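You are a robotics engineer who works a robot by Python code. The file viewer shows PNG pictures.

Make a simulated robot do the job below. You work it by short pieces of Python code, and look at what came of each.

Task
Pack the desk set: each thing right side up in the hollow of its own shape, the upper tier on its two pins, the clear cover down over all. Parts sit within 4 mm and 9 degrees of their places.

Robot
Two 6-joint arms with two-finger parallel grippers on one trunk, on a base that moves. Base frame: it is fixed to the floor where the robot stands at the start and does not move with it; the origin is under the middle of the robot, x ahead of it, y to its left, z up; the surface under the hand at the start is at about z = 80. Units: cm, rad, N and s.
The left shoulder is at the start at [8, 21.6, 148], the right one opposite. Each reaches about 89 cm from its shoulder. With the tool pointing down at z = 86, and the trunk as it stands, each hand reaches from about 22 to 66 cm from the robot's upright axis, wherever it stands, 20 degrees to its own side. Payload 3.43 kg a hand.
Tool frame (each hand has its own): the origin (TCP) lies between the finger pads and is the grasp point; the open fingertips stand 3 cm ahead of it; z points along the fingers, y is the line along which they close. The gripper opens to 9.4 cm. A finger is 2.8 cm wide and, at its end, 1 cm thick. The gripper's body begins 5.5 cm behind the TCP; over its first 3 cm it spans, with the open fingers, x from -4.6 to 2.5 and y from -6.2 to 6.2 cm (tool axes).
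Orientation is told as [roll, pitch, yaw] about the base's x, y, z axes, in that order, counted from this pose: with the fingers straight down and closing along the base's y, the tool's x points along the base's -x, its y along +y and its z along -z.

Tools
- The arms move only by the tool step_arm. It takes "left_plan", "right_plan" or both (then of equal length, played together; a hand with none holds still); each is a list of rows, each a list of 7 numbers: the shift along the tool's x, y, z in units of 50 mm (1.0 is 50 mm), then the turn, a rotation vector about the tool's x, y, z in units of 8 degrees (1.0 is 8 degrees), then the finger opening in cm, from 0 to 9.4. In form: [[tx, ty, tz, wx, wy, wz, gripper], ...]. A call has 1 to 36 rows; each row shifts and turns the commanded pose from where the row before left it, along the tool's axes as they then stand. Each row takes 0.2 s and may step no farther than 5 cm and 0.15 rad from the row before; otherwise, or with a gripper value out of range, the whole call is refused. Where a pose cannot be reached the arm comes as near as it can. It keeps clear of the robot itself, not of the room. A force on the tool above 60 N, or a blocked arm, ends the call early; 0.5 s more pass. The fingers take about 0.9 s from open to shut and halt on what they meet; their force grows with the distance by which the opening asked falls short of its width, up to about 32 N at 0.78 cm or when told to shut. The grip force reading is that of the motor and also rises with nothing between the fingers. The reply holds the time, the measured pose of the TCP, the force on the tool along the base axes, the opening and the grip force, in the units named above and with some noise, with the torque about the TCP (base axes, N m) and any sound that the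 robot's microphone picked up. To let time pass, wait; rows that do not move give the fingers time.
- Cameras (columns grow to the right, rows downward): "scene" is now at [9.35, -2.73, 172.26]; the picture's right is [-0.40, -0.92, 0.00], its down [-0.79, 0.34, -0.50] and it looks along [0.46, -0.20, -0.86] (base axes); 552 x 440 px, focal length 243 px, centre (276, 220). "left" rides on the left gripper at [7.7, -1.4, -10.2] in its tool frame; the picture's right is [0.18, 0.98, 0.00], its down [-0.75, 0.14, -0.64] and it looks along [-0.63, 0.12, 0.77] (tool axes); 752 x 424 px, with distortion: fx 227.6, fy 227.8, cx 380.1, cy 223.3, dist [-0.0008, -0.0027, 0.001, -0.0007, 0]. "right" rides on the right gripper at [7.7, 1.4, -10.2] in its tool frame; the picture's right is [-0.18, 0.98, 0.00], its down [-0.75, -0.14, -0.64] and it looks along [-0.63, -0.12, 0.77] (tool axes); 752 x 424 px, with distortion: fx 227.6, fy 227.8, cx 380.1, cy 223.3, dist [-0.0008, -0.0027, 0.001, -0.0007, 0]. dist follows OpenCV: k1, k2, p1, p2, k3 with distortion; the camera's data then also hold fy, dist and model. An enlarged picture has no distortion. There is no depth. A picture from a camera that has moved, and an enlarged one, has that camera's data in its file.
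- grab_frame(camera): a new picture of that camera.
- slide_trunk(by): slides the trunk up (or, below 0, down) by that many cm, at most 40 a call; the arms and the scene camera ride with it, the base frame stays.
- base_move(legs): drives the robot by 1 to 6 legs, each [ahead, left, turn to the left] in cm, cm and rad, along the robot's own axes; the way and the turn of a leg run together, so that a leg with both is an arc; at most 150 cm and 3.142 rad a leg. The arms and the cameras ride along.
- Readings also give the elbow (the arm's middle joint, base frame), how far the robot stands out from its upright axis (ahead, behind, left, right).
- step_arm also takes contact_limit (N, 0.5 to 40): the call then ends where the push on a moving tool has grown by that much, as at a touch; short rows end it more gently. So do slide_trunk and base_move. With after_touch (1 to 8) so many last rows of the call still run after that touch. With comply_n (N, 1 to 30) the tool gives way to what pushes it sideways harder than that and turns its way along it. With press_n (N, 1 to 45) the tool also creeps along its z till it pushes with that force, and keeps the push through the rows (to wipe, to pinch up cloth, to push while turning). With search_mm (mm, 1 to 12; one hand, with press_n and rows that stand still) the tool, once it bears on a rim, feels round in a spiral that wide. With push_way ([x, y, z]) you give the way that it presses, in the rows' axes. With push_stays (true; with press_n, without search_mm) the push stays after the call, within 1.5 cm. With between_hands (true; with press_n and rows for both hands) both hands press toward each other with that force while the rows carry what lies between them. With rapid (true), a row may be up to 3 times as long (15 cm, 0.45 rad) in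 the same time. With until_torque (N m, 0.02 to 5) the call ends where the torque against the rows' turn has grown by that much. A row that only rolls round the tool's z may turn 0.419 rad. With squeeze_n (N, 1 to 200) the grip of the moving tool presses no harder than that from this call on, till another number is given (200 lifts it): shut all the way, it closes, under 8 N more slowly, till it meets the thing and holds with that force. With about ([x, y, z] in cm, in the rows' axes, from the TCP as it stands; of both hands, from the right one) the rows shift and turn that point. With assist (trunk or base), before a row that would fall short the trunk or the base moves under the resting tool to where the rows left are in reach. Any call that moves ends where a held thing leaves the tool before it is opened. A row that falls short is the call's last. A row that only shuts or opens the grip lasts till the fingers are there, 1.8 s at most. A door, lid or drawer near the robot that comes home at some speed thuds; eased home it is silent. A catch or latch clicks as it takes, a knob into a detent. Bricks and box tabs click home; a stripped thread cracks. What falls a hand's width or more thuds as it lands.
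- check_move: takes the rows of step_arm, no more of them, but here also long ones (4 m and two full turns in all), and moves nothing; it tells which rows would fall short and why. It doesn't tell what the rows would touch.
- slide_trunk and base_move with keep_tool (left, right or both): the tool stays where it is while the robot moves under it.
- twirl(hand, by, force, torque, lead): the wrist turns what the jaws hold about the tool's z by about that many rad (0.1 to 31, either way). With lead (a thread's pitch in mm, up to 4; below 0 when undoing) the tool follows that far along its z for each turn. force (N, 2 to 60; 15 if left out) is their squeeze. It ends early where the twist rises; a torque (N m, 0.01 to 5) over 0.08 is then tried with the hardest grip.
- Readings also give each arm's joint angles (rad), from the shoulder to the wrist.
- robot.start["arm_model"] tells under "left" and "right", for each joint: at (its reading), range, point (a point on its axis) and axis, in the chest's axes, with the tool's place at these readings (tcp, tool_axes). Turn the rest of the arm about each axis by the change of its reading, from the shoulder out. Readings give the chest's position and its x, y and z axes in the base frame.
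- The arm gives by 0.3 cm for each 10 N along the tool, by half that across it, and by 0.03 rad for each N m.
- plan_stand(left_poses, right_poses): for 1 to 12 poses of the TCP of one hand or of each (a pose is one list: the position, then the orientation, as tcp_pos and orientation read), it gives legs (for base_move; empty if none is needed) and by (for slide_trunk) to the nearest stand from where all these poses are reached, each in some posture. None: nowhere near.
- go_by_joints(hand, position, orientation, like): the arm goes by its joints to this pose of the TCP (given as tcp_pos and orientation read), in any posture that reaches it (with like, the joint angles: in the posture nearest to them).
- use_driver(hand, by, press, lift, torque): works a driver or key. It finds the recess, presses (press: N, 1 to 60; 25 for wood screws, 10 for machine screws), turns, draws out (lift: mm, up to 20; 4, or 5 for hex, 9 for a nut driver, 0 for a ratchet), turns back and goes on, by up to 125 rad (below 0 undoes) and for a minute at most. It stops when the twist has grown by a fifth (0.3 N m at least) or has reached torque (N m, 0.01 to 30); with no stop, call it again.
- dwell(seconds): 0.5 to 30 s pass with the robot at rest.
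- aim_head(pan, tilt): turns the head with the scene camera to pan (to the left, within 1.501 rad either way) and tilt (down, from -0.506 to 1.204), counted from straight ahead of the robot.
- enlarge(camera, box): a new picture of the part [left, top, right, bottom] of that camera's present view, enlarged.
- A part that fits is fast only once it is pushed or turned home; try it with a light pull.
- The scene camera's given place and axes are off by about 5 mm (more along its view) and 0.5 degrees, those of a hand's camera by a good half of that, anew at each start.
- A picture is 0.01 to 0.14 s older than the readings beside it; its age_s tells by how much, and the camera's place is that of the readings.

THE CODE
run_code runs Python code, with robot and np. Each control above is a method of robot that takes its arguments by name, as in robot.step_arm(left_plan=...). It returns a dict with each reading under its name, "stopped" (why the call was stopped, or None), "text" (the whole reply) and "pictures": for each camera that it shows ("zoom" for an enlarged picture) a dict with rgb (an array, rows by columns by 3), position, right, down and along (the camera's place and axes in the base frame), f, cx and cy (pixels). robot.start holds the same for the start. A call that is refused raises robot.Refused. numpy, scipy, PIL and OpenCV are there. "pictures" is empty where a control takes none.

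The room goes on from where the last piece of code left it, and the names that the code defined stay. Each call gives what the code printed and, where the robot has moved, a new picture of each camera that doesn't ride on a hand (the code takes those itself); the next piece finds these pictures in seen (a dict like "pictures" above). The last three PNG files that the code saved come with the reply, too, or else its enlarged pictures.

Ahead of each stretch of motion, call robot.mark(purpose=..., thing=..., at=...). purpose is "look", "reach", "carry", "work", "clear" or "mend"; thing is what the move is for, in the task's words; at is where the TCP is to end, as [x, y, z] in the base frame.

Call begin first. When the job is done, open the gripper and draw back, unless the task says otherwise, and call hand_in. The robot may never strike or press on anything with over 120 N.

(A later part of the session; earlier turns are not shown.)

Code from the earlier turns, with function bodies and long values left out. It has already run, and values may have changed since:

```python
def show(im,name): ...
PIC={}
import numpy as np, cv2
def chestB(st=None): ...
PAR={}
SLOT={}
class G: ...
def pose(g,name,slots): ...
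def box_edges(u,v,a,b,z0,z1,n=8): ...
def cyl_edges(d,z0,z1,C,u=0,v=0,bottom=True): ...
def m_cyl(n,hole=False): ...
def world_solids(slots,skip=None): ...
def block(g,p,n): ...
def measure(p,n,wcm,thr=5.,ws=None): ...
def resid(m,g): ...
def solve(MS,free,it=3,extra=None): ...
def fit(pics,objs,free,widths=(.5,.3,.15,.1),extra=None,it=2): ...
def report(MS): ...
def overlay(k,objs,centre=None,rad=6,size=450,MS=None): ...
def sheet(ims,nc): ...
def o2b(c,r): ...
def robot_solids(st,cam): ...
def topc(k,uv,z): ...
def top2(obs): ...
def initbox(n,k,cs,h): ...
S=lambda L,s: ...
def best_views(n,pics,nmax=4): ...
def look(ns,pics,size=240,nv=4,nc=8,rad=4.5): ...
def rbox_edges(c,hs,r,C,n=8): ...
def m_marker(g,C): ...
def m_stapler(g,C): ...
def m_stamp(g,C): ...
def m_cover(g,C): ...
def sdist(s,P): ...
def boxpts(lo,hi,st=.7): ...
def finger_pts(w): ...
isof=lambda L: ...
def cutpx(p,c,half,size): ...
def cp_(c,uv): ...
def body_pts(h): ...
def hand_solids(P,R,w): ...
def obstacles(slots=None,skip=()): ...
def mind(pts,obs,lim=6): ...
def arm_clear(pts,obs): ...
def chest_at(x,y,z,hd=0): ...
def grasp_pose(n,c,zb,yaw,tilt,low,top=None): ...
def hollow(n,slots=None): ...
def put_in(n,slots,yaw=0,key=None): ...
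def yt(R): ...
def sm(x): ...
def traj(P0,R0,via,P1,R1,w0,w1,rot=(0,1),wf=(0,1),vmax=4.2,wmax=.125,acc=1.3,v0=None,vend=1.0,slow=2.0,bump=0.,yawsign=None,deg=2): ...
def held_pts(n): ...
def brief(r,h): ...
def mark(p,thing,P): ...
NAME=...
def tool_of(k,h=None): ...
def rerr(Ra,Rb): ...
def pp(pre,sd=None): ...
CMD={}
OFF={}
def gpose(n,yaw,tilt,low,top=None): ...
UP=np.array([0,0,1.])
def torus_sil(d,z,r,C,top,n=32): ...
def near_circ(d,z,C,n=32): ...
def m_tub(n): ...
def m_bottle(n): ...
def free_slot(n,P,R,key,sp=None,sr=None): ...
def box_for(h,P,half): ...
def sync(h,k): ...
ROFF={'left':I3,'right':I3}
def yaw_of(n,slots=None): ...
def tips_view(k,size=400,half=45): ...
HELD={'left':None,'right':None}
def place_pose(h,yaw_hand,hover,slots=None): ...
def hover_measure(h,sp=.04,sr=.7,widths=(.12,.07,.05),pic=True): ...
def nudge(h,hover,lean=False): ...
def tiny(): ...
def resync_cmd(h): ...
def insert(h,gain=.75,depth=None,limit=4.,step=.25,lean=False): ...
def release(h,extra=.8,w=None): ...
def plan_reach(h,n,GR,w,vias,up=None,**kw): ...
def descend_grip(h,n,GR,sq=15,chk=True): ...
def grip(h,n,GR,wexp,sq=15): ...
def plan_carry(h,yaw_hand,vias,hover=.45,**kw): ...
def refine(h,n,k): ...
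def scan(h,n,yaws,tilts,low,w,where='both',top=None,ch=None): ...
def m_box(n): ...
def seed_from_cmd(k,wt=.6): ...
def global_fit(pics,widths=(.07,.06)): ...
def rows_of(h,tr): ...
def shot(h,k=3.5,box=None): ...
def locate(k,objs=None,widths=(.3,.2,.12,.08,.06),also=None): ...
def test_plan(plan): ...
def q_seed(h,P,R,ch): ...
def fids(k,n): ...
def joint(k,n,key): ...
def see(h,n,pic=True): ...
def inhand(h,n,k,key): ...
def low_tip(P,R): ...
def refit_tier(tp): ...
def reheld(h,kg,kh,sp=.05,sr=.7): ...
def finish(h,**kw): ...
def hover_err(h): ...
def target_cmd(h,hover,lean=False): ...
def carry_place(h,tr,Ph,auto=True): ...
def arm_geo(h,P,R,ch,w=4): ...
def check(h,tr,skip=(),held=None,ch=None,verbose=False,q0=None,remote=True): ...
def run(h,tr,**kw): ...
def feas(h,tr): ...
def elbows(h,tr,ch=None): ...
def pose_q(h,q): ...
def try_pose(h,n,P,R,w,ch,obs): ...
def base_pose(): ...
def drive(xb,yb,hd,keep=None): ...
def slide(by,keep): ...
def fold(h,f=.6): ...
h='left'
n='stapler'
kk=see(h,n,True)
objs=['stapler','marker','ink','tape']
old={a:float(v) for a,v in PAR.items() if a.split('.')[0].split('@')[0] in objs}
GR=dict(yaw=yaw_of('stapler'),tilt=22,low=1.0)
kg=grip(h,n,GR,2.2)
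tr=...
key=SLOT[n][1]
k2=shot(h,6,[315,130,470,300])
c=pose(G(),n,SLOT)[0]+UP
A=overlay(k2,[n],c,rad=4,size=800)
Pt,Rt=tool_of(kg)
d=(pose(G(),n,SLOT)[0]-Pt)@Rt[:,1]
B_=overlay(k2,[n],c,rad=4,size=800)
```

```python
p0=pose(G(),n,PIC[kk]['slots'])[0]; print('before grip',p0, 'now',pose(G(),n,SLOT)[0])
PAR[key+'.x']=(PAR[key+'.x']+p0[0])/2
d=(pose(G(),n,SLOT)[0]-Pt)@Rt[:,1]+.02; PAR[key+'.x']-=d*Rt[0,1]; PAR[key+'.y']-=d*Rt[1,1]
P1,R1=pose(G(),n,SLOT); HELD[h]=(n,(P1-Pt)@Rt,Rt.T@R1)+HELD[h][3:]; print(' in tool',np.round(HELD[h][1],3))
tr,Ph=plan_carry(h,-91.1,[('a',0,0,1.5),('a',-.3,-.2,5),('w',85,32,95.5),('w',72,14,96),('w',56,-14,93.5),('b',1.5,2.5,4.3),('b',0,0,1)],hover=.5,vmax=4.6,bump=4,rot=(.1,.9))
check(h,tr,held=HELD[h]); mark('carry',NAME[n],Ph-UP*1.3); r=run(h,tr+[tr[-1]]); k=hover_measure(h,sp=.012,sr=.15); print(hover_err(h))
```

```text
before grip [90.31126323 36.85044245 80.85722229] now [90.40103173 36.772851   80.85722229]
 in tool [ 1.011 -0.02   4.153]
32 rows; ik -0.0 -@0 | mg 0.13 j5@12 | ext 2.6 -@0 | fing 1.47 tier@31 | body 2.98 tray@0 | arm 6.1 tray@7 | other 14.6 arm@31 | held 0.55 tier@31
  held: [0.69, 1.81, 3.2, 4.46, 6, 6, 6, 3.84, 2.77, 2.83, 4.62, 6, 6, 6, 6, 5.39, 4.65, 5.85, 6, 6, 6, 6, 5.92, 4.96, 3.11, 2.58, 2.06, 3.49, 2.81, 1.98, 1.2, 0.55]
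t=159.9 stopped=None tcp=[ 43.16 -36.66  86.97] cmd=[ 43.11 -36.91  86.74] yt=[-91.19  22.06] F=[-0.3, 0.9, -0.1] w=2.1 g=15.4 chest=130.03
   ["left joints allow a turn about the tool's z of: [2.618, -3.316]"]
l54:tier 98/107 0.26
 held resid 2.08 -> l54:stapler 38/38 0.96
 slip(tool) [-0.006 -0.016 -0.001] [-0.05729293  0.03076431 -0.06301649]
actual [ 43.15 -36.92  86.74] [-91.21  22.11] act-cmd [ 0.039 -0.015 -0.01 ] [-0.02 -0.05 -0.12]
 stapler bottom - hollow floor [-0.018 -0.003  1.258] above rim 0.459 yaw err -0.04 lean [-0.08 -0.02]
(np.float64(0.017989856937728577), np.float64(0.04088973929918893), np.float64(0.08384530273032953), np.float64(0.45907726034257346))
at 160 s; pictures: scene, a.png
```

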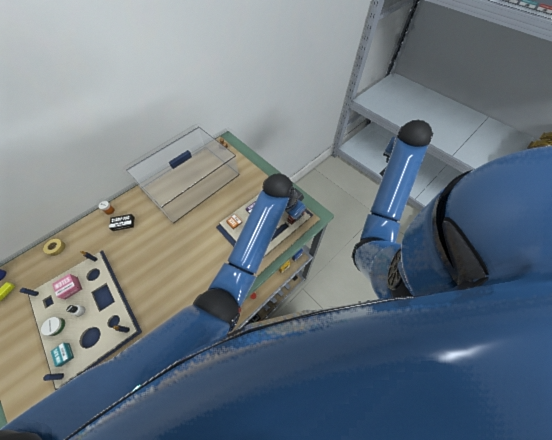

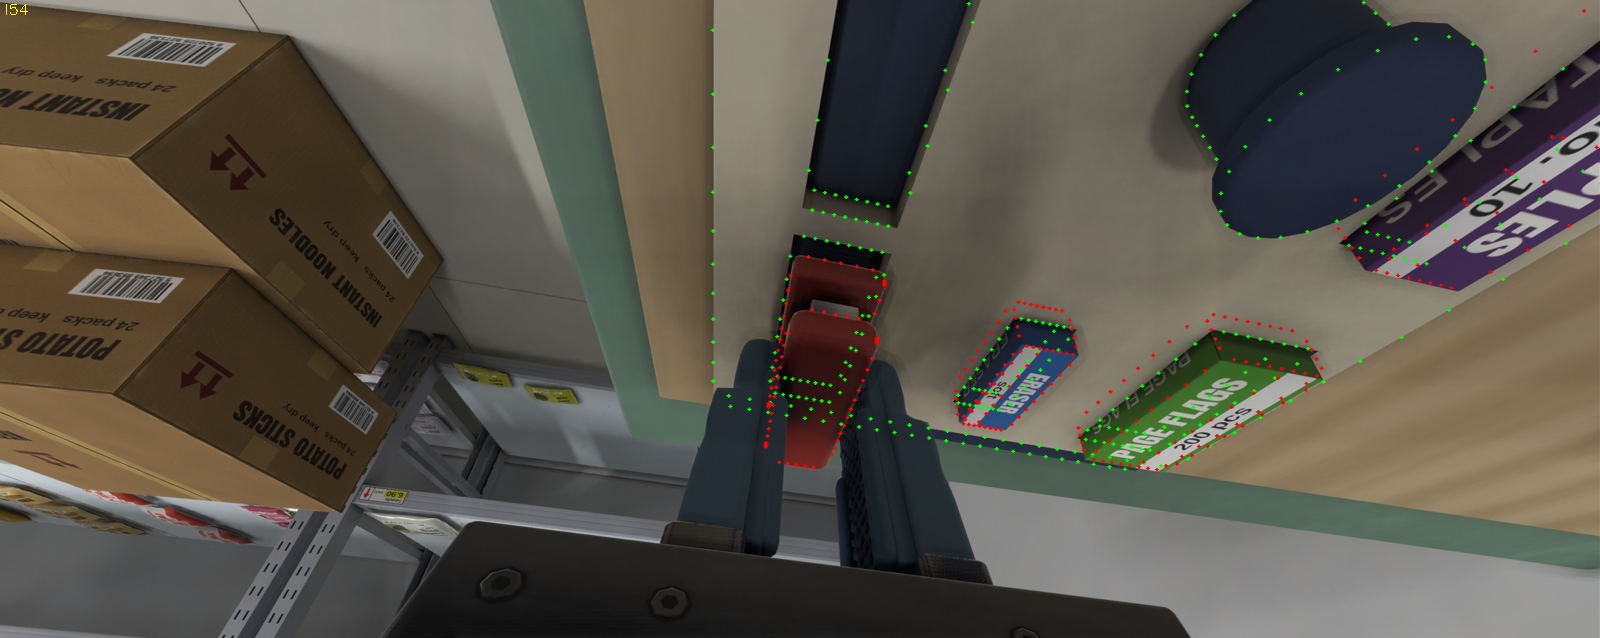

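```python
r=insert(h,depth=.75,gain=.75); k=hover_measure(h,sp=.02,sr=.3)
```

```text
t=161.3 stopped=None tcp=[ 43.09 -36.61  85.68] cmd=[ 43.13 -36.9   85.54] yt=[-91.19  22.06] F=[-0.2, -0.3, -0.8] w=2.1 g=15.5 chest=130.03
   ["left joints allow a turn about the tool's z of: [2.618, -3.316]"]
l55:tier 96/110 0.31
 held resid 1.65 -> l55:stapler 19/19 0.85
 slip(tool) [-0.02   0.013 -0.016] [0.14904841 0.09746947 0.06916846]
actual [ 43.2  -36.89  85.51] [-91.19  22.11] act-cmd [ 0.072  0.017 -0.026] [-0.02 -0.06 -0.1 ]
 stapler bottom - hollow floor [0.042 0.018 0.055] above rim -0.744 yaw err -0.14 lean [ 0.02 -0.11]
at 161 s; pictures: scene, a.png
```

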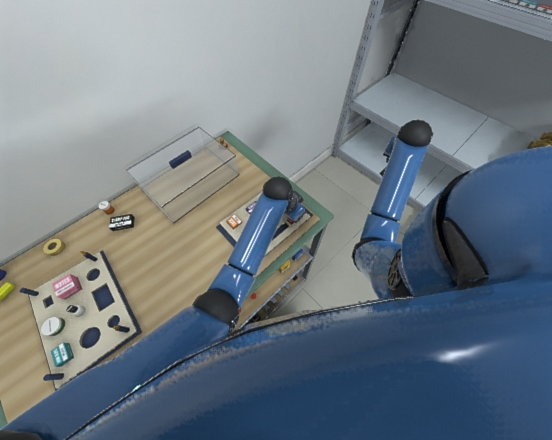

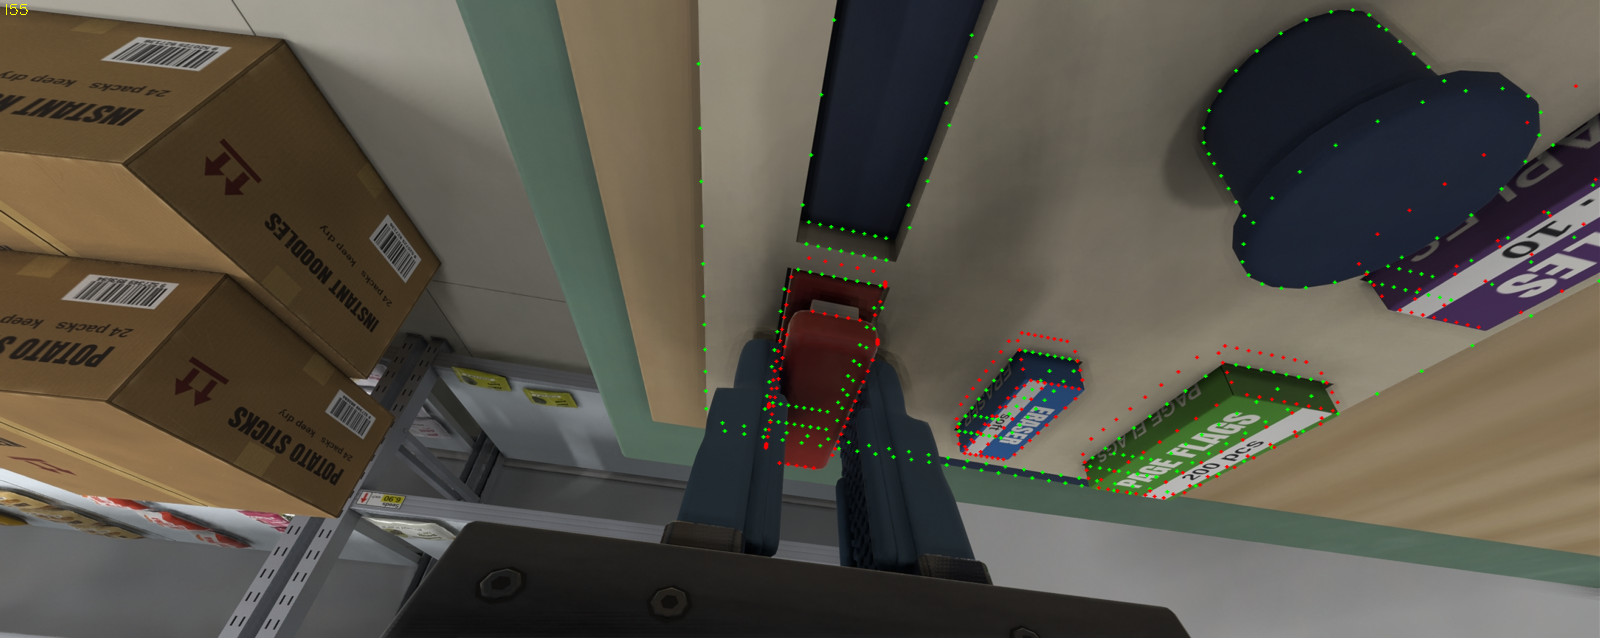

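```python
scan(h,'ink',[10,18,25],[26,30],3.15,2.2,'pick'); scan(h,'ink',[-10,0,10,20],[26,30],3.15,2.2,'place')
c0,Rc=chestB(); hd=np.arctan2(Rc[1,0],Rc[0,0])
for z in (122,124,126,130):
    print('marker z',z); scan(h,'marker',[-69],[0,6,12],.95,2.2,'pick',ch=chest_at(c0[0],c0[1],z,hd)); scan(h,'marker',[-91.1],[0,6,12],.95,2.2,'place',ch=chest_at(c0[0],c0[1],z,hd))
tiny()
```

```text
pick  10 26 OK  ext 66.9 mg 0.60(j3) chest 1.63 q1 0.90 fing (2.26, 'wall') body (2.68, 'wall') arm (8.1, 'wall')
pick  10 30 OK  ext 66.0 mg 0.72(j3) chest 1.65 q1 0.83 fing (2.19, 'wall') body (3.11, 'tray') arm (9.4, 'wall')
pick  18 26 OK  ext 66.8 mg 0.61(j3) chest 1.61 q1 0.90 fing (1.97, 'wall') body (2.03, 'wall') arm (7.8, 'wall')
pick  18 30 OK  ext 65.8 mg 0.73(j3) chest 1.63 q1 0.82 fing (1.91, 'wall') body (2.56, 'wall') arm (9.0, 'wall')
pick  25 26 OK  ext 66.9 mg 0.61(j3) chest 1.59 q1 0.90 fing (1.76, 'wall') body (1.51, 'wall') arm (7.3, 'wall')
pick  25 30 OK  ext 65.9 mg 0.73(j3) chest 1.61 q1 0.83 fing (1.7, 'wall') body (2.01, 'wall') arm (8.5, 'wall')
place -10 26 OK  ext 44.9 mg 0.39(j5) chest 1.44 q1 0.13 fing (0.98, 'notes') body (6, '-') arm (5.8, 'tray')
place -10 30 OK  ext 44.2 mg 0.47(j5) chest 1.45 q1 0.09 fing (0.93, 'notes') body (5.56, 'fluid') arm (5.7, 'tray')
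place 0 26 OK  ext 44.7 mg 0.40(j5) chest 1.40 q1 0.12 fing (1.15, 'notes') body (5.84, 'fluid') arm (5.8, 'tray')
place 0 30 OK  ext 44.0 mg 0.48(j5) chest 1.40 q1 0.08 fing (1.1, 'notes') body (5.43, 'fluid') arm (5.8, 'tray')
place 10 26 OK  ext 44.8 mg 0.39(j5) chest 1.35 q1 0.13 fing (1.22, 'notes') body (5.97, 'fluid') arm (5.9, 'tray')
place 10 30 OK  ext 44.1 mg 0.48(j5) chest 1.34 q1 0.08 fing (1.28, 'notes') body (5.62, 'fluid') arm (5.8, 'tray')
place 20 26 OK  ext 45.2 mg 0.37(j5) chest 1.31 q1 0.14 fing (1.09, 'notes') body (6, '-') arm (5.9, 'tray')
place 20 30 OK  ext 44.6 mg 0.45(j5) chest 1.29 q1 0.10 fing (1.14, 'notes') body (6, '-') arm (5.9, 'tray')
marker z 122
pick  -69 0 OK  ext 67.6 mg 0.40(j5) chest 1.64 q1 1.07 fing (2.43, 'ink') body (4.89, 'ink') arm (6.1, 'wall')
pick  -69 6 OK  ext 67.7 mg 0.41(j5) chest 1.67 q1 1.08 fing (2.5, 'ink') body (5.44, 'ink') arm (6.9, 'wall')
pick  -69 12 OK  ext 67.9 mg 0.42(j5) chest 1.70 q1 1.10 fing (2.57, 'ink') body (5.95, 'ink') arm (7.7, 'wall')
place -91.1 0 NO  ext 55.5 mg 0.00(j5) chest 0.14 q1 0.59 fing (1.58, 'tier') body (5.66, 'tier') arm (7.2, 'table')
place -91.1 6 NO  ext 53.5 mg 0.00(j5) chest 0.17 q1 0.54 fing (1.6, 'tier') body (5.72, 'tier') arm (6.0, 'table')
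place -91.1 12 OK  ext 51.6 mg 0.06(j5) chest 0.19 q1 0.48 fing (1.62, 'tier') body (5.75, 'tier') arm (4.9, 'table')
marker z 124
pick  -69 0 OK  ext 68.1 mg 0.38(j3) chest 1.63 q1 1.10 fing (2.43, 'ink') body (4.89, 'ink') arm (6.1, 'wall')
pick  -69 6 OK  ext 68.2 mg 0.35(j3) chest 1.67 q1 1.11 fing (2.5, 'ink') body (5.44, 'ink') arm (6.9, 'wall')
pick  -69 12 OK  ext 68.4 mg 0.19(j3) chest 1.69 q1 1.19 fing (2.57, 'ink') body (5.95, 'ink') arm (7.7, 'wall')
place -91.1 0 NO  ext 56.1 mg 0.00(j5) chest 0.15 q1 0.57 fing (1.58, 'tier') body (5.66, 'tier') arm (8.8, 'table')
place -91.1 6 OK  ext 54.1 mg 0.05(j5) chest 0.17 q1 0.51 fing (1.6, 'tier') body (5.72, 'tier') arm (7.6, 'table')
place -91.1 12 OK  ext 52.2 mg 0.12(j5) chest 0.19 q1 0.46 fing (1.62, 'tier') body (5.75, 'tier') arm (6.5, 'table')
marker z 126
pick  -69 0 NO  ext 68.4 mg 0.12(j3) chest 1.61 q1 1.19 fing (2.43, 'ink') body (4.89, 'ink') arm (6.3, 'wall')
pick  -69 6 NO  ext 68.3 mg 0.10(j3) chest 1.65 q1 1.20 fing (2.5, 'ink') body (5.44, 'ink') arm (7.3, 'wall')
pick  -69 12 NO  ext 68.4 mg 0.00(j3) chest 1.67 q1 1.25 fing (2.57, 'ink') body (5.95, 'ink') arm (8.3, 'wall')
place -91.1 0 OK  ext 56.8 mg 0.05(j5) chest 0.15 q1 0.55 fing (1.58, 'tier') body (5.66, 'tier') arm (10.4, 'table')
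place -91.1 6 OK  ext 54.8 mg 0.10(j5) chest 0.18 q1 0.50 fing (1.6, 'tier') body (5.72, 'tier') arm (9.2, 'table')
place -91.1 12 OK  ext 53.0 mg 0.17(j5) chest 0.19 q1 0.44 fing (1.62, 'tier') body (5.75, 'tier') arm (8.2, 'table')
marker z 130
pick  -69 0 NO  ext 68.4 mg 0.47(j3) chest 1.66 q1 0.97 fing (2.43, 'ink') body (4.89, 'ink') arm (7.5, 'wall')
pick  -69 6 NO  ext 68.4 mg 0.47(j3) chest 1.69 q1 0.97 fing (2.5, 'ink') body (5.44, 'ink') arm (8.4, 'wall')
pick  -69 12 NO  ext 68.4 mg 0.47(j3) chest 1.73 q1 0.97 fing (2.57, 'ink') body (5.95, 'ink') arm (9.4, 'wall')
place -91.1 0 OK  ext 58.4 mg 0.16(j5) chest 0.15 q1 0.53 fing (1.58, 'tier') body (5.66, 'tier') arm (13.9, 'table')
place -91.1 6 OK  ext 56.4 mg 0.21(j5) chest 0.18 q1 0.47 fing (1.6, 'tier') body (5.72, 'tier') arm (12.6, 'table')
place -91.1 12 OK  ext 54.6 mg 0.28(j5) chest 0.19 q1 0.41 fing (1.62, 'tier') body (5.75, 'tier') arm (11.6, 'table')
at 161 s; pictures: t.png
```

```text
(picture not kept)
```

```python
release('left',.7)
n='ink'; GR=dict(yaw=10,tilt=29,low=3.15)
for bump in (0,4,8,12):
    tr,Pg=plan_reach(h,n,GR,2.2+1.0,[('a',0,0,1.5),('a',.3,.5,5),('w',55,-16,93),('w',73,16,95.5),('w',87,38,95),('b',0,0,2.0)],rot=(.08,.88),vmax=4.7,wmax=.145,bump=bump)
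    try: q=check(h,tr); print('ok',bump); break
    except Exception as e: print('fail',bump)
print(np.round([np.r_[p,yt(R),w] for p,R,w in tr],1))
```

```text
t=162.1 stopped=None tcp=[ 43.18 -36.43  85.68] cmd=[ 43.13 -36.9   85.54] yt=[-91.19  22.06] F=[-0.2, 0.6, -0.1] w=2.81 g=0.1 chest=130.03
   ["left joints allow a turn about the tool's z of: [2.618, -3.316]"]
31 rows; ik -0.0 -@0 | mg 0.15 j5@10 | ext 2.8 -@30 | fing 0.31 stapler@0 | body 3.05 wall@30 | arm 6.1 tray@22 | other 14.59 arm@1
ok 0
[[ 43.1 -36.9  86.3 -91.1  22.1   2.8]
 [ 43.2 -36.7  88.2 -91.1  22.1   2.8]
 [ 43.6 -36.1  89.5 -91.1  22.1   2.8]
 [ 44.7 -34.1  90.4 -91.1  22.1   2.8]
 [ 46.6 -30.9  91.1 -90.8  22.1   2.8]
 [ 48.7 -27.1  91.7 -88.9  22.2   2.8]
 [ 50.8 -23.5  92.1 -85.7  22.5   2.8]
 [ 52.7 -20.   92.5 -81.5  22.7   2.8]
 [ 54.5 -16.8  92.8 -76.8  23.1   2.8]
 [ 56.2 -13.8  93.1 -71.7  23.4   2.8]
 [ 57.9 -10.8  93.3 -66.2  23.8   2.9]
 [ 59.5  -8.   93.6 -60.6  24.2   2.9]
 [ 61.1  -5.2  93.8 -54.8  24.6   2.9]
 [ 62.6  -2.5  94.1 -48.9  25.    3. ]
 [ 64.1   0.2  94.3 -43.   25.4   3. ]
 [ 65.7   2.9  94.5 -37.1  25.8   3. ]
 [ 67.2   5.6  94.7 -31.2  26.2   3. ]
 [ 68.8   8.4  94.8 -25.3  26.6   3.1]
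 [ 70.4  11.1  95.  -19.6  27.    3.1]
 [ 72.   14.   95.1 -14.   27.4   3.1]
 [ 73.8  16.9  95.2  -8.6  27.7   3.2]
 [ 75.6  19.9  95.3  -3.5  28.1   3.2]
 [ 77.6  23.1  95.3   1.2  28.4   3.2]
 [ 79.7  26.5  95.3   5.2  28.7   3.2]
 [ 82.   30.1  95.1   8.2  28.9   3.2]
 [ 84.4  33.8  94.9   9.9  29.    3.2]
 [ 86.9  37.6  94.4  10.   29.    3.2]
 [ 89.1  40.7  93.4  10.   29.    3.2]
 [ 90.5  42.5  92.   10.   29.    3.2]
 [ 91.1  43.2  90.5  10.   29.    3.2]
 [ 91.2  43.3  89.8  10.   29.    3.2]]
at 162 s; pictures: scene
```

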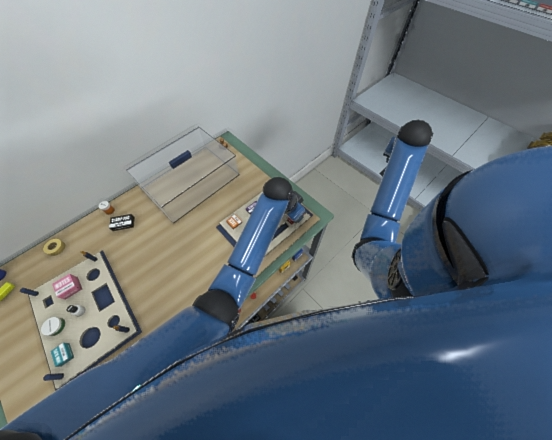

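```python
mark('reach',NAME[n],Pg); run(h,tr); kk=see(h,n,True)
```

```text
t=169.3 stopped=None tcp=[90.9  43.25 90.09] cmd=[91.17 43.33 89.79] yt=[10.   29.28] F=[0.5, -0.1, -0.7] w=3.2 g=0.1 chest=130.03
   ["left joints allow a turn about the tool's z of: [2.793, -3.142]"]
l56:tape 12/12 0.37; l56:marker 20/20 0.53; l56:ink 58/60 0.50
 ink vs before [-0.018 -0.026  0.   ] [0.  0.  5.6]
actual [91.31 43.28 89.91] [ 9.92 29.11] act-cmd [ 0.139 -0.047  0.12 ] [ 0.01 -0.11 -0.08]
at 169 s; pictures: scene, a.png
```

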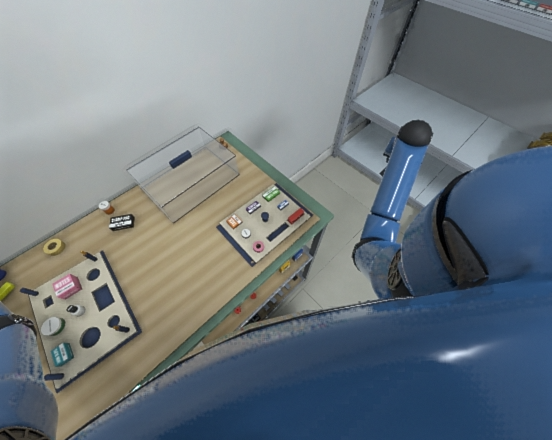

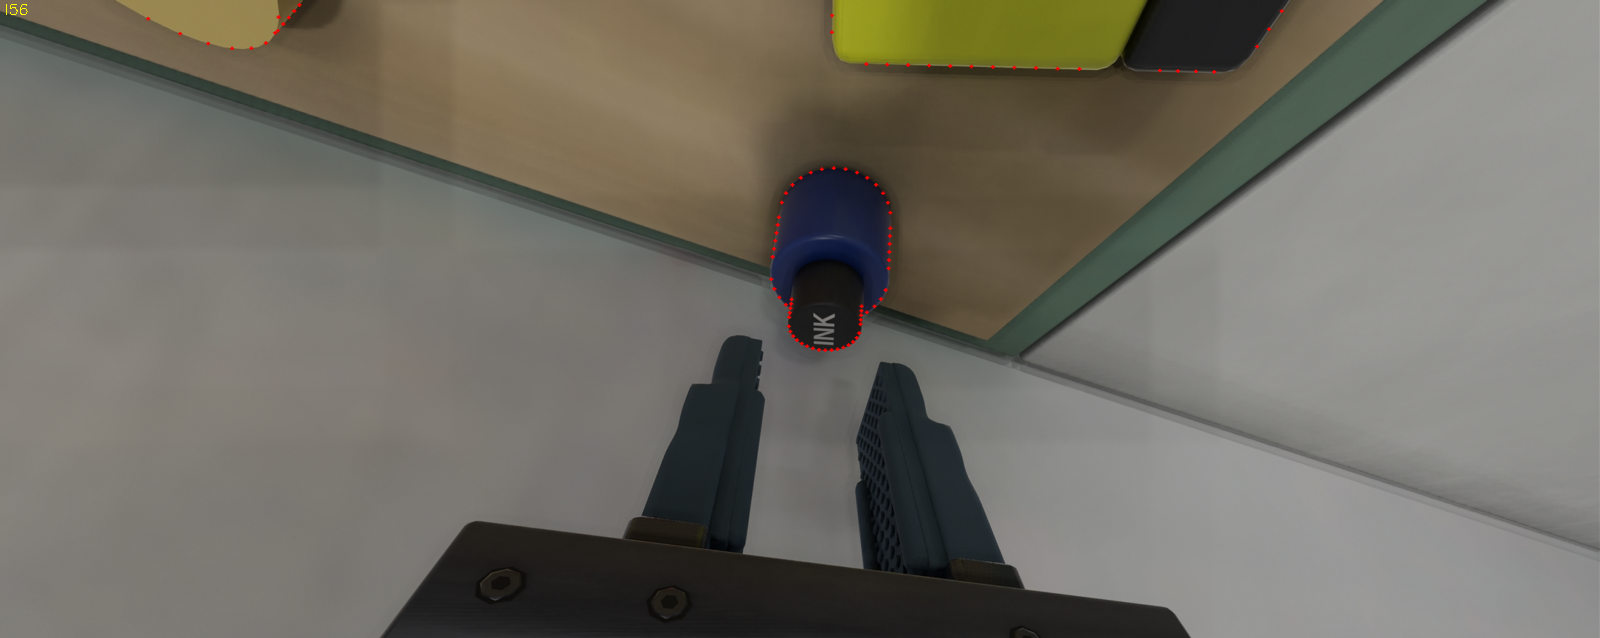

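```python
kg=grip(h,n,GR,2.2); refine(h,n,kg)
for bump in (0,4,8):
    tr,Ph=plan_carry(h,8,[('a',0,0,1.5),('a',-.6,-.3,5),('w',85,37,95.5),('w',75,26,96.5),('b',.2,.4,5),('b',0,0,1.2)],hover=.5,vmax=4.2,bump=bump)
    try: check(h,tr,held=HELD[h]); print('ok',bump); break
    except Exception as e: print('fail',bump)
print(np.round([np.r_[p,yt(R),w] for p,R,w in tr],1))
```

```text
4 rows; ik -0.0 -@0 | mg 0.7 j3@3 | ext 2.0 -@3 | fing 2.12 wall@0 | body 3.01 wall@0 | arm 9.0 wall@0 | other 24 -@0
t=171.7 stopped=None tcp=[90.9  43.13 87.39] cmd=[91.05 43.36 87.19] yt=[10.   29.16] F=[-0.1, -0.6, 1.0] w=2.18 g=16.0 chest=130.03
   ["left joints allow a turn about the tool's z of: [2.793, -3.142]"]
l57:tape 33/33 0.16; l57:marker 33/33 0.20; l57:ink 34/38 0.41
 moved by [ 0.085 -0.109  0.   ] [ 0.    0.   -2.12]
actual [91.21 43.22 87.32] [ 9.94 29.13] act-cmd [ 0.167 -0.14   0.127] [ 0.07 -0.12 -0.06]
 in tool [ 2.366 -0.03   6.076] yaw rel -5.61 tips above its bottom 3.157
l53:ink 7/7 0.87; l56:ink 58/60 0.34; l57:ink 34/38 0.29
{'ink.a': 3.778, 'ink.h1': 2.961, 'ink.h': 4.615, 'ink.cd': 2.235, 'ink.r': 0.117, 'ink.rb': 0.151, 'ink.rs': 0.38}
 in tool [ 2.368 -0.042  6.075]
15 rows; ik -0.0 -@0 | mg 0.25 j5@9 | ext 2.3 -@0 | fing 1.61 tray@14 | body 3.1 wall@0 | arm 6.5 tray@7 | other 24 -@0 | held 0.69 tray@14
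  held: [0.8, 1.94, 3.11, 4.18, 5.52, 5.94, 4.7, 5.39, 4.62, 2.98, 2.4, 2.17, 2.23, 1.35, 0.69]
ok 0
[[91.  43.3 87.9 10.  29.   0. ]
 [90.9 43.3 89.  10.  29.   0. ]
 [90.6 43.1 91.  10.  29.   0. ]
 [89.2 41.6 92.8 10.  29.   0. ]
 [86.8 39.  94.3  9.8 29.   0. ]
 [84.1 36.  95.3  9.5 29.   0. ]
 [81.4 33.  95.8  9.1 29.1  0. ]
 [78.6 30.  96.1  8.7 29.1  0. ]
 [75.8 27.  96.1  8.3 29.1  0. ]
 [73.  24.2 95.4  8.1 29.1  0. ]
 [71.  22.5 93.7  8.  29.1  0. ]
 [70.6 22.  91.7  8.  29.1  0. ]
 [70.5 21.9 90.7  8.  29.1  0. ]
 [70.5 21.9 89.8  8.  29.1  0. ]
 [70.5 21.9 89.2  8.  29.1  0. ]]
at 172 s; pictures: scene, g.png
```

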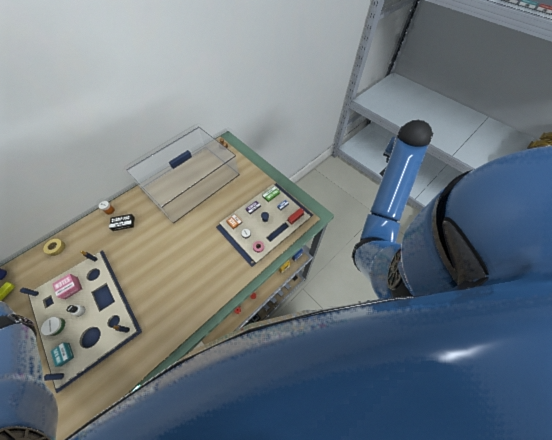

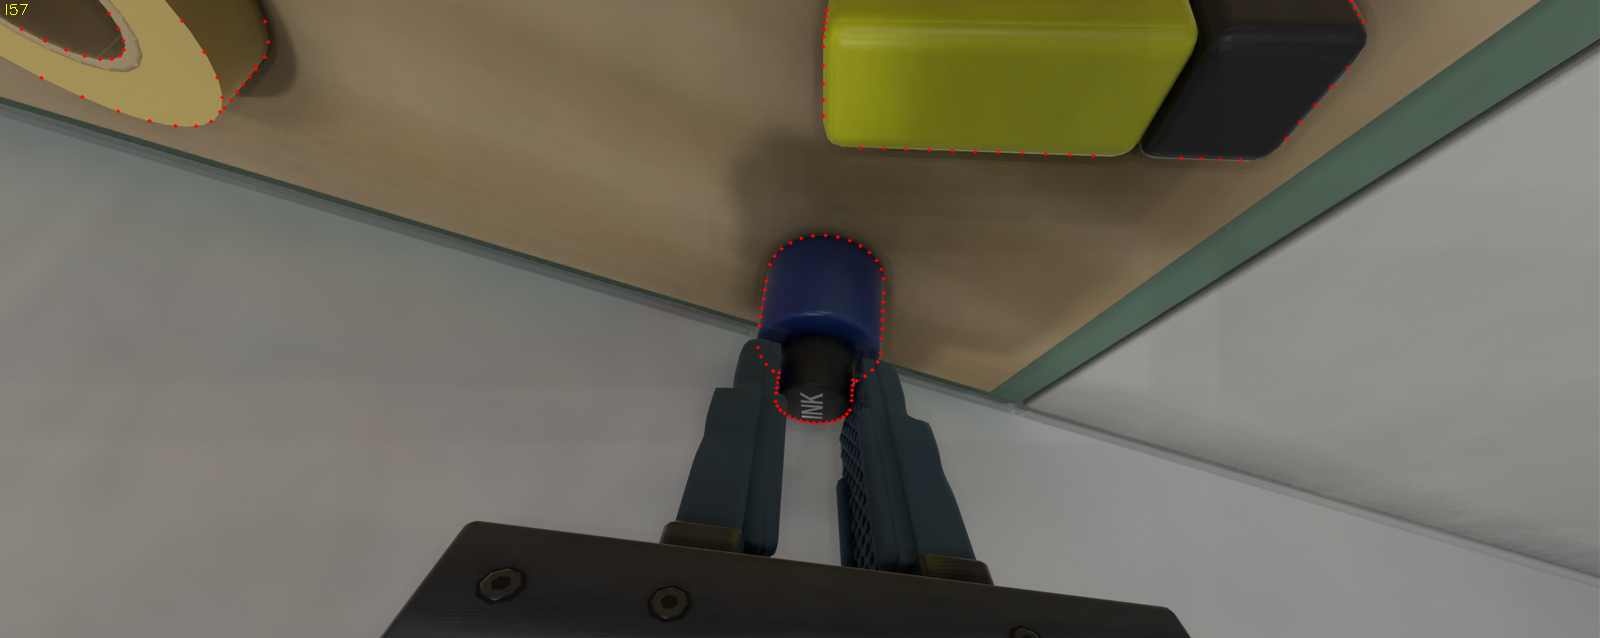

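```python
ok=carry_place(h,tr,Ph)
```

```text
t=175.0 stopped=None tcp=[70.33 21.69 89.37] cmd=[70.48 21.88 89.15] yt=[ 8.14 29.16] F=[0.1, 0.8, 0.3] w=2.18 g=15.4 chest=130.03
   ["left joints allow a turn about the tool's z of: [3.142, -2.793]"]
l58:tray 163/164 0.20; l58:pad 64/64 0.21; l58:glue 46/47 0.25; l58:tape 50/50 0.15; l58:marker 39/39 0.38
 held resid 0.51 -> l58:ink 39/40 0.26
 slip(tool) [-0.     0.011 -0.001] [-0.05777654  0.18252832  0.03233083]
actual [70.64 21.71 89.41] [ 8.05 29.14] act-cmd [ 0.157 -0.165  0.252] [-0.01 -0.01  0.05]
 ink bottom - hollow floor [ 0.09  -0.098  1.6  ] above rim 0.703 yaw err 7.34 lean [ 0.18 -0.03]
 tips 3.16 depth 0.85
t=176.5 stopped=None tcp=[70.14 21.78 87.99] cmd=[70.41 21.95 87.6 ] yt=[ 8.08 29.28] F=[-0.5, 0.8, 1.8] w=2.18 g=15.8 chest=130.03
   ["left joints allow a turn about the tool's z of: [3.142, -2.793]"]
l59:tray 153/155 0.20; l59:pad 64/64 0.21; l59:glue 35/35 0.19; l59:tape 51/51 0.12; l59:marker 39/39 0.39
 held resid 0.20 -> l59:ink 21/21 0.30
 slip(tool) [ 0.    -0.012 -0.003] [ 0.30351579 -0.17306342 -0.16949105]
actual [70.59 21.88 87.82] [ 8.04 29.17] act-cmd [ 0.178 -0.071  0.215] [-0.01 -0.04  0.04]
 ink bottom - hollow floor [0.047 0.058 0.015] above rim -0.881 yaw err 7.34 lean [-0.07  0.29]
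IN 0.01545413011707808
at 177 s; pictures: scene, a.png
```

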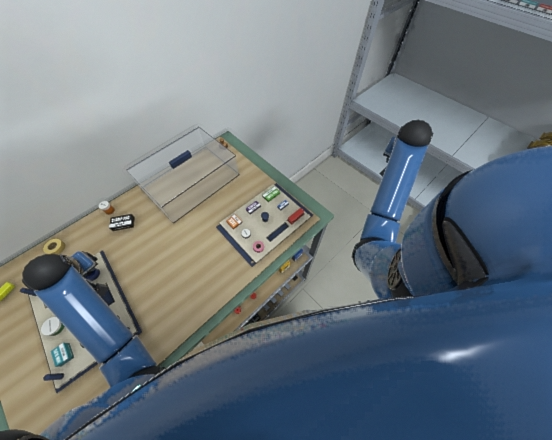

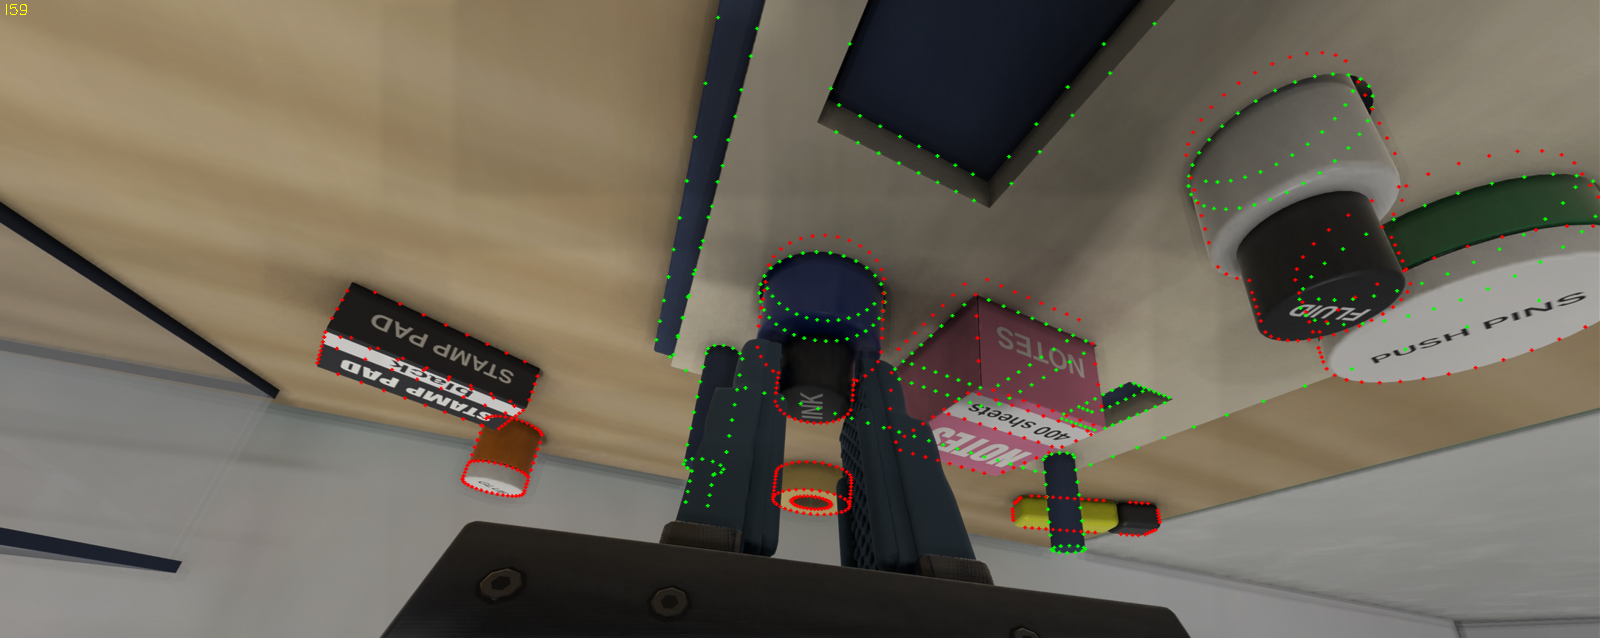

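```python
release('left',.7)
n='marker'; GR=dict(yaw=yaw_of('marker'),tilt=5,low=.95); DZ=9.
c0,Rc=chestB(); hd=np.arctan2(Rc[1,0],Rc[0,0]); chL=chest_at(c0[0],c0[1],c0[2]-DZ,hd)
scan(h,'marker',[GR['yaw']],[5],.95,2.2,'pick',ch=chL)
for bump in (0,4,8,12):
    tr,Pg=plan_reach(h,n,GR,2.2+1.1,[('a',0,0,1.5),('a',.3,.5,5.5),('w',77,32,96),('b',-1.5,-2.5,.3)],up=1.9+DZ,rot=(.12,.98),vmax=4.6,wmax=.145,bump=bump,vend=1.5)
    try: q=check(h,tr); print('ok',bump); break
    except Exception as e: print('fail',bump)
print(np.round([np.r_[p,yt(R),w] for p,R,w in tr],1))
```

```text
t=177.6 stopped=None tcp=[70.19 21.8  87.98] cmd=[70.41 21.95 87.6 ] yt=[ 8.08 29.28] F=[-0.1, -1.3, 0.2] w=2.9 g=0.0 chest=130.02
   ["left joints allow a turn about the tool's z of: [3.142, -2.793]"]
pick  -68.98877727077381 5 OK  ext 67.4 mg 0.37(j5) chest 1.67 q1 1.07 fing (6, '-') body (5.9, 'wall') arm (6.8, 'wall')
18 rows; ik -0.0 -@0 | mg 0.04 j5@10 | ext 1.2 -@17 | fing 0.43 ink@0 | body 5.81 wall@17 | arm 6.1 tray@0 | other 24 -@0
ok 0
[[ 70.4  22.   88.3   8.   29.1   2.9]
 [ 70.5  22.1  90.2   8.   29.1   2.9]
 [ 70.8  22.6  92.1   7.8  29.1   2.9]
 [ 71.9  24.2  93.4   5.1  28.2   2.9]
 [ 73.1  26.1  94.2  -0.3  26.5   2.9]
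 [ 74.3  27.9  94.7  -6.9  24.5   3. ]
 [ 75.2  29.4  95.1 -13.7  22.3   3. ]
 [ 76.1  30.8  95.4 -20.6  20.2   3.1]
 [ 77.   32.3  95.7 -27.6  18.    3.1]
 [ 77.8  33.7  95.8 -34.6  15.8   3.2]
 [ 78.7  35.2  95.9 -41.6  13.6   3.2]
 [ 79.5  36.7  96.  -48.5  11.4   3.3]
 [ 80.4  38.4  96.  -55.3   9.3   3.3]
 [ 81.4  40.3  96.  -61.7   7.3   3.3]
 [ 82.4  42.   95.9 -66.1   5.9   3.3]
 [ 83.2  43.5  95.9 -68.3   5.2   3.3]
 [ 83.9  44.7  95.8 -69.    5.    3.3]
 [ 84.3  45.3  95.7 -69.    5.    3.3]]
at 178 s; pictures: scene
```

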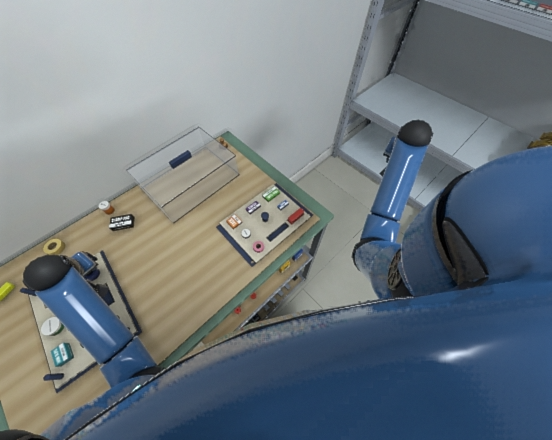

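```python
tr,Pg=plan_reach(h,n,GR,2.2+1.1,[('a',0,0,1.5),('a',.3,.5,5.3),('w',78,32,95),('b',-1.5,-2.5,-.2)],up=1.9+DZ,rot=(.14,.98),vmax=4.6,wmax=.145,bump=4,vend=1.5)
check(h,tr); mark('reach',NAME[n],Pg); run(h,tr)
k=shot(h); 
MS,sd=locate(k); sync(h,k)
show(overlay(k,[m for m in SLOT if m!='cover'],None,size=1600),'a.png')
```

```text
18 rows; ik -0.0 -@0 | mg 0.09 j5@11 | ext 1.2 -@17 | fing 0.43 ink@0 | body 5.81 wall@17 | arm 6.1 tray@0 | other 24 -@0
t=181.6 stopped=None tcp=[84.38 45.53 96.21] cmd=[84.28 45.33 95.71] yt=[-69.31   4.76] F=[0.3, 0.6, 0.5] w=3.33 g=0.1 chest=130.03
   ["left joints allow a turn about the tool's z of: [1.396, -4.538]"]
l60:tray 297/319 0.16; l60:tier 40/40 0.20; l60:tape 25/27 0.15; l60:marker 45/50 0.36
actual [84.48 45.22 95.79] [-69.27   4.9 ] act-cmd [ 0.197 -0.111  0.079] [ 0.1   0.01 -0.28]
at 182 s; pictures: scene, a.png
```

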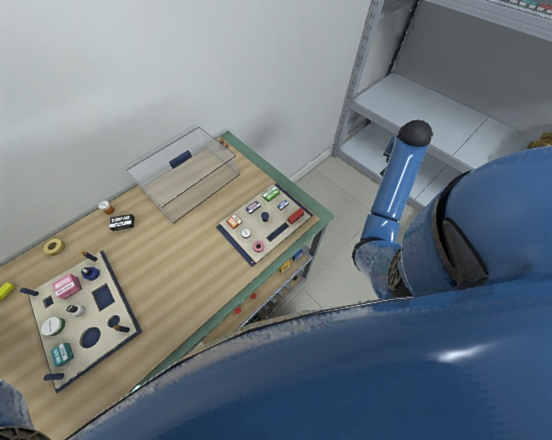

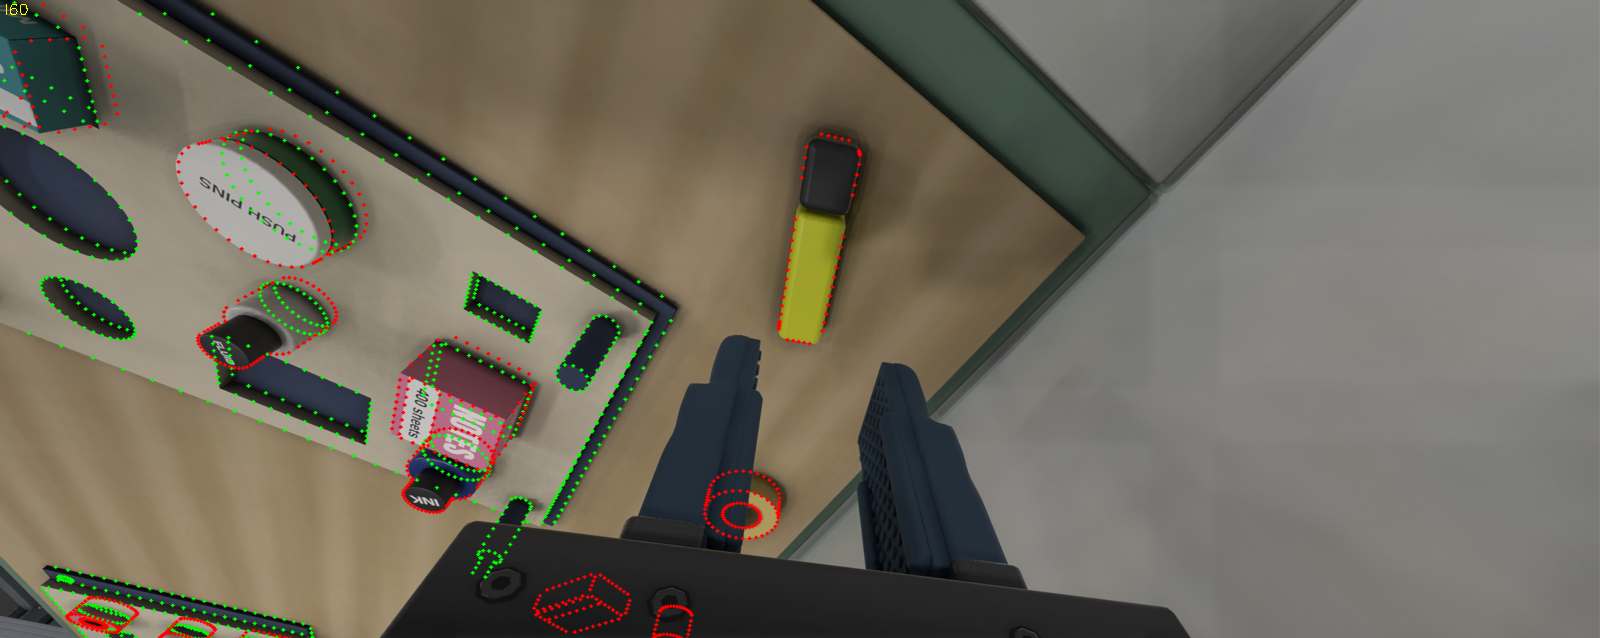

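```python
slide(-DZ,None); kk=see(h,n,True)
```

```text
t=183.3 stopped=None tcp=[84.36 45.48 87.33] cmd=[84.28 45.33 86.71] yt=[-69.2   4.7] F=[0.1, 0.3, -0.4] w=3.33 g=0.0 chest=121.27
t=183.3 stopped=None tcp=[ 30.69 -71.39  86.41] cmd=[ 31. -72.  86.] yt=[-75.29  31.4 ] F=[-0.4, -0.4, 0.1] w=3.51 g=0.1 chest=121.27
l61:tray 129/147 0.19; l61:marker 45/50 0.18
 marker vs before [-0.039  0.029  0.   ] [ 0.    0.   -0.15]
actual [84.55 45.17 86.86] [-69.26   4.84] act-cmd [ 0.268 -0.166  0.149] [ 0.2  -0.08 -0.27]
at 183 s; pictures: scene, a.png
```

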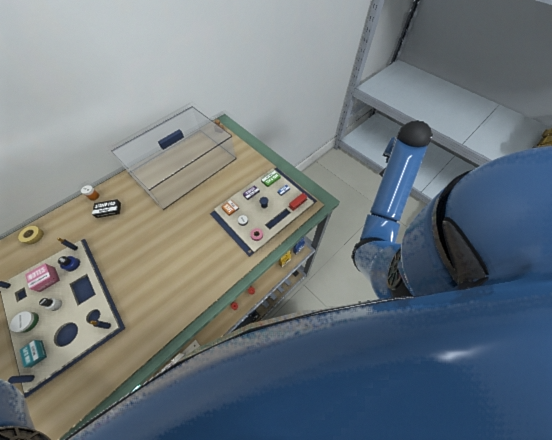

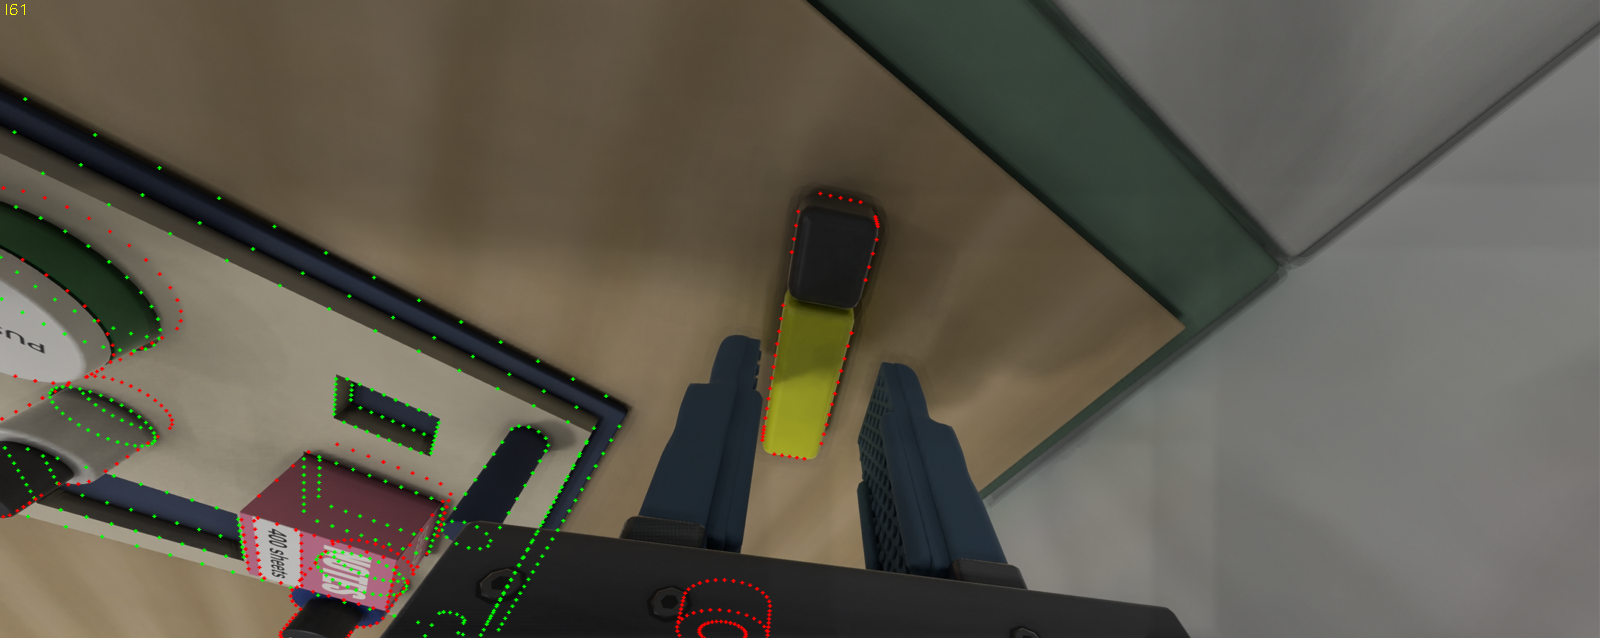

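```python
kk=see(h,n,False); print(PIC[kk]['chest'][0] if isinstance(PIC[kk]['chest'],tuple) else PIC[kk]['chest'])
show(overlay(kk,[n],pose(G(),n,SLOT)[0]+UP,rad=6.5,size=900),'a.png')
```

```text
l62:tray 130/147 0.19; l62:marker 45/50 0.18
 marker vs before [-0. -0.  0.] [0. 0. 0.]
actual [84.55 45.17 86.86] [-69.26   4.84] act-cmd [ 0.268 -0.166  0.149] [ 0.2  -0.08 -0.27]
[9.33, -0.62, 121.27]
at 183 s; pictures: t.png, a.png
```

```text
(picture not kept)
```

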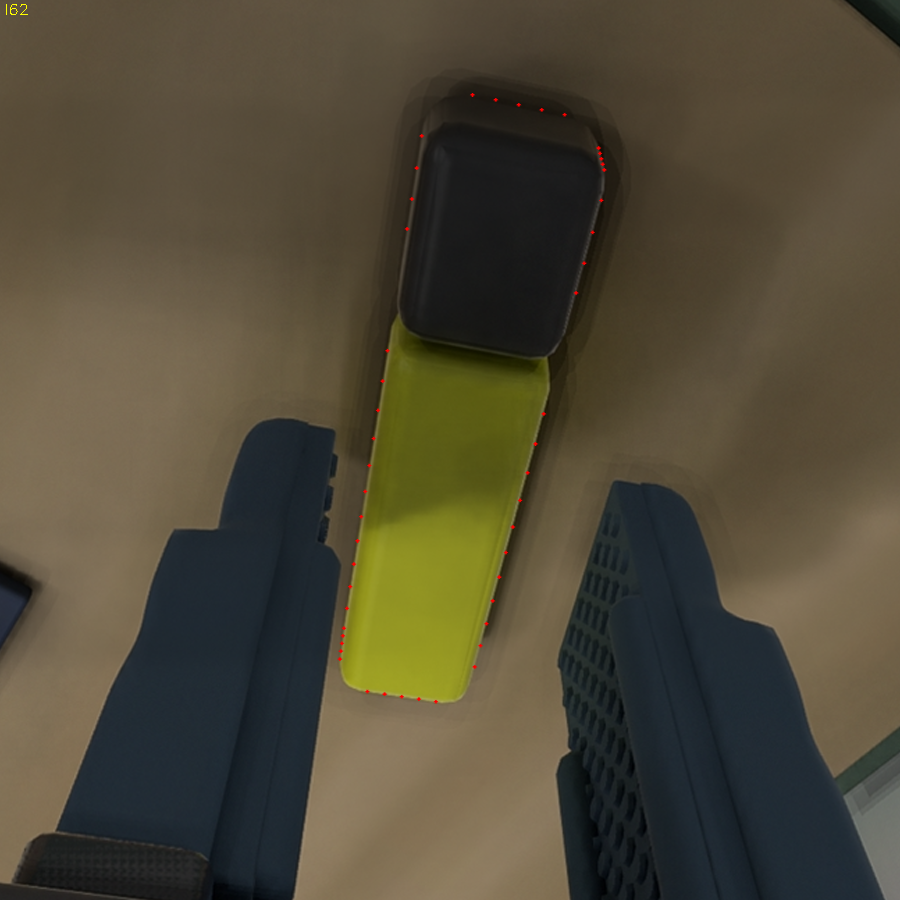

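```python
GR=dict(yaw=yaw_of('marker'),tilt=5,low=.98)
Pg,Rg=gpose(n,**GR); P0,R0,w0=CMD[h]; Rg=ROFF[h].T@Rg; P1=Pg-OFF[h]
tr=[(np.r_[P1[:2],P0[2]+(P1[2]-P0[2])*f_],Rg,w0) for f_ in (.45,.85,1)]
check(h,tr); run(h,tr); k=shot(h); locate(k); sync(h,k); Pt,Rt=tool_of(k); print('tips',low_tip(Pt,Rt)-PAR['zt'] if 'zt' in PAR else low_tip(Pt,Rt),'err',(Pt-Pg)@Rt); tiny()
```

```text
3 rows; ik -0.0 -@0 | mg 0.34 j5@0 | ext 0.8 -@1 | fing 0.71 marker@1 | body 5.92 wall@0 | arm 6.8 wall@0 | other 24 -@0
t=184.2 stopped=None tcp=[84.07 45.7  85.21] cmd=[84.07 45.49 84.8 ] yt=[-69.21   4.7 ] F=[0.6, 0.5, -0.1] w=3.33 g=0.1 chest=121.27
   ["left joints allow a turn about the tool's z of: [1.396, -4.538]"]
l63:tray 80/88 0.26; l63:marker 46/50 0.30
actual [84.21 45.29 84.92] [-69.22   4.83] act-cmd [ 0.147 -0.197  0.118] [ 0.38 -0.07 -0.36]
tips 0.9528575749149439 err [ 0.015922   -0.12371205  0.02911251]
at 184 s; pictures: scene, t.png
```

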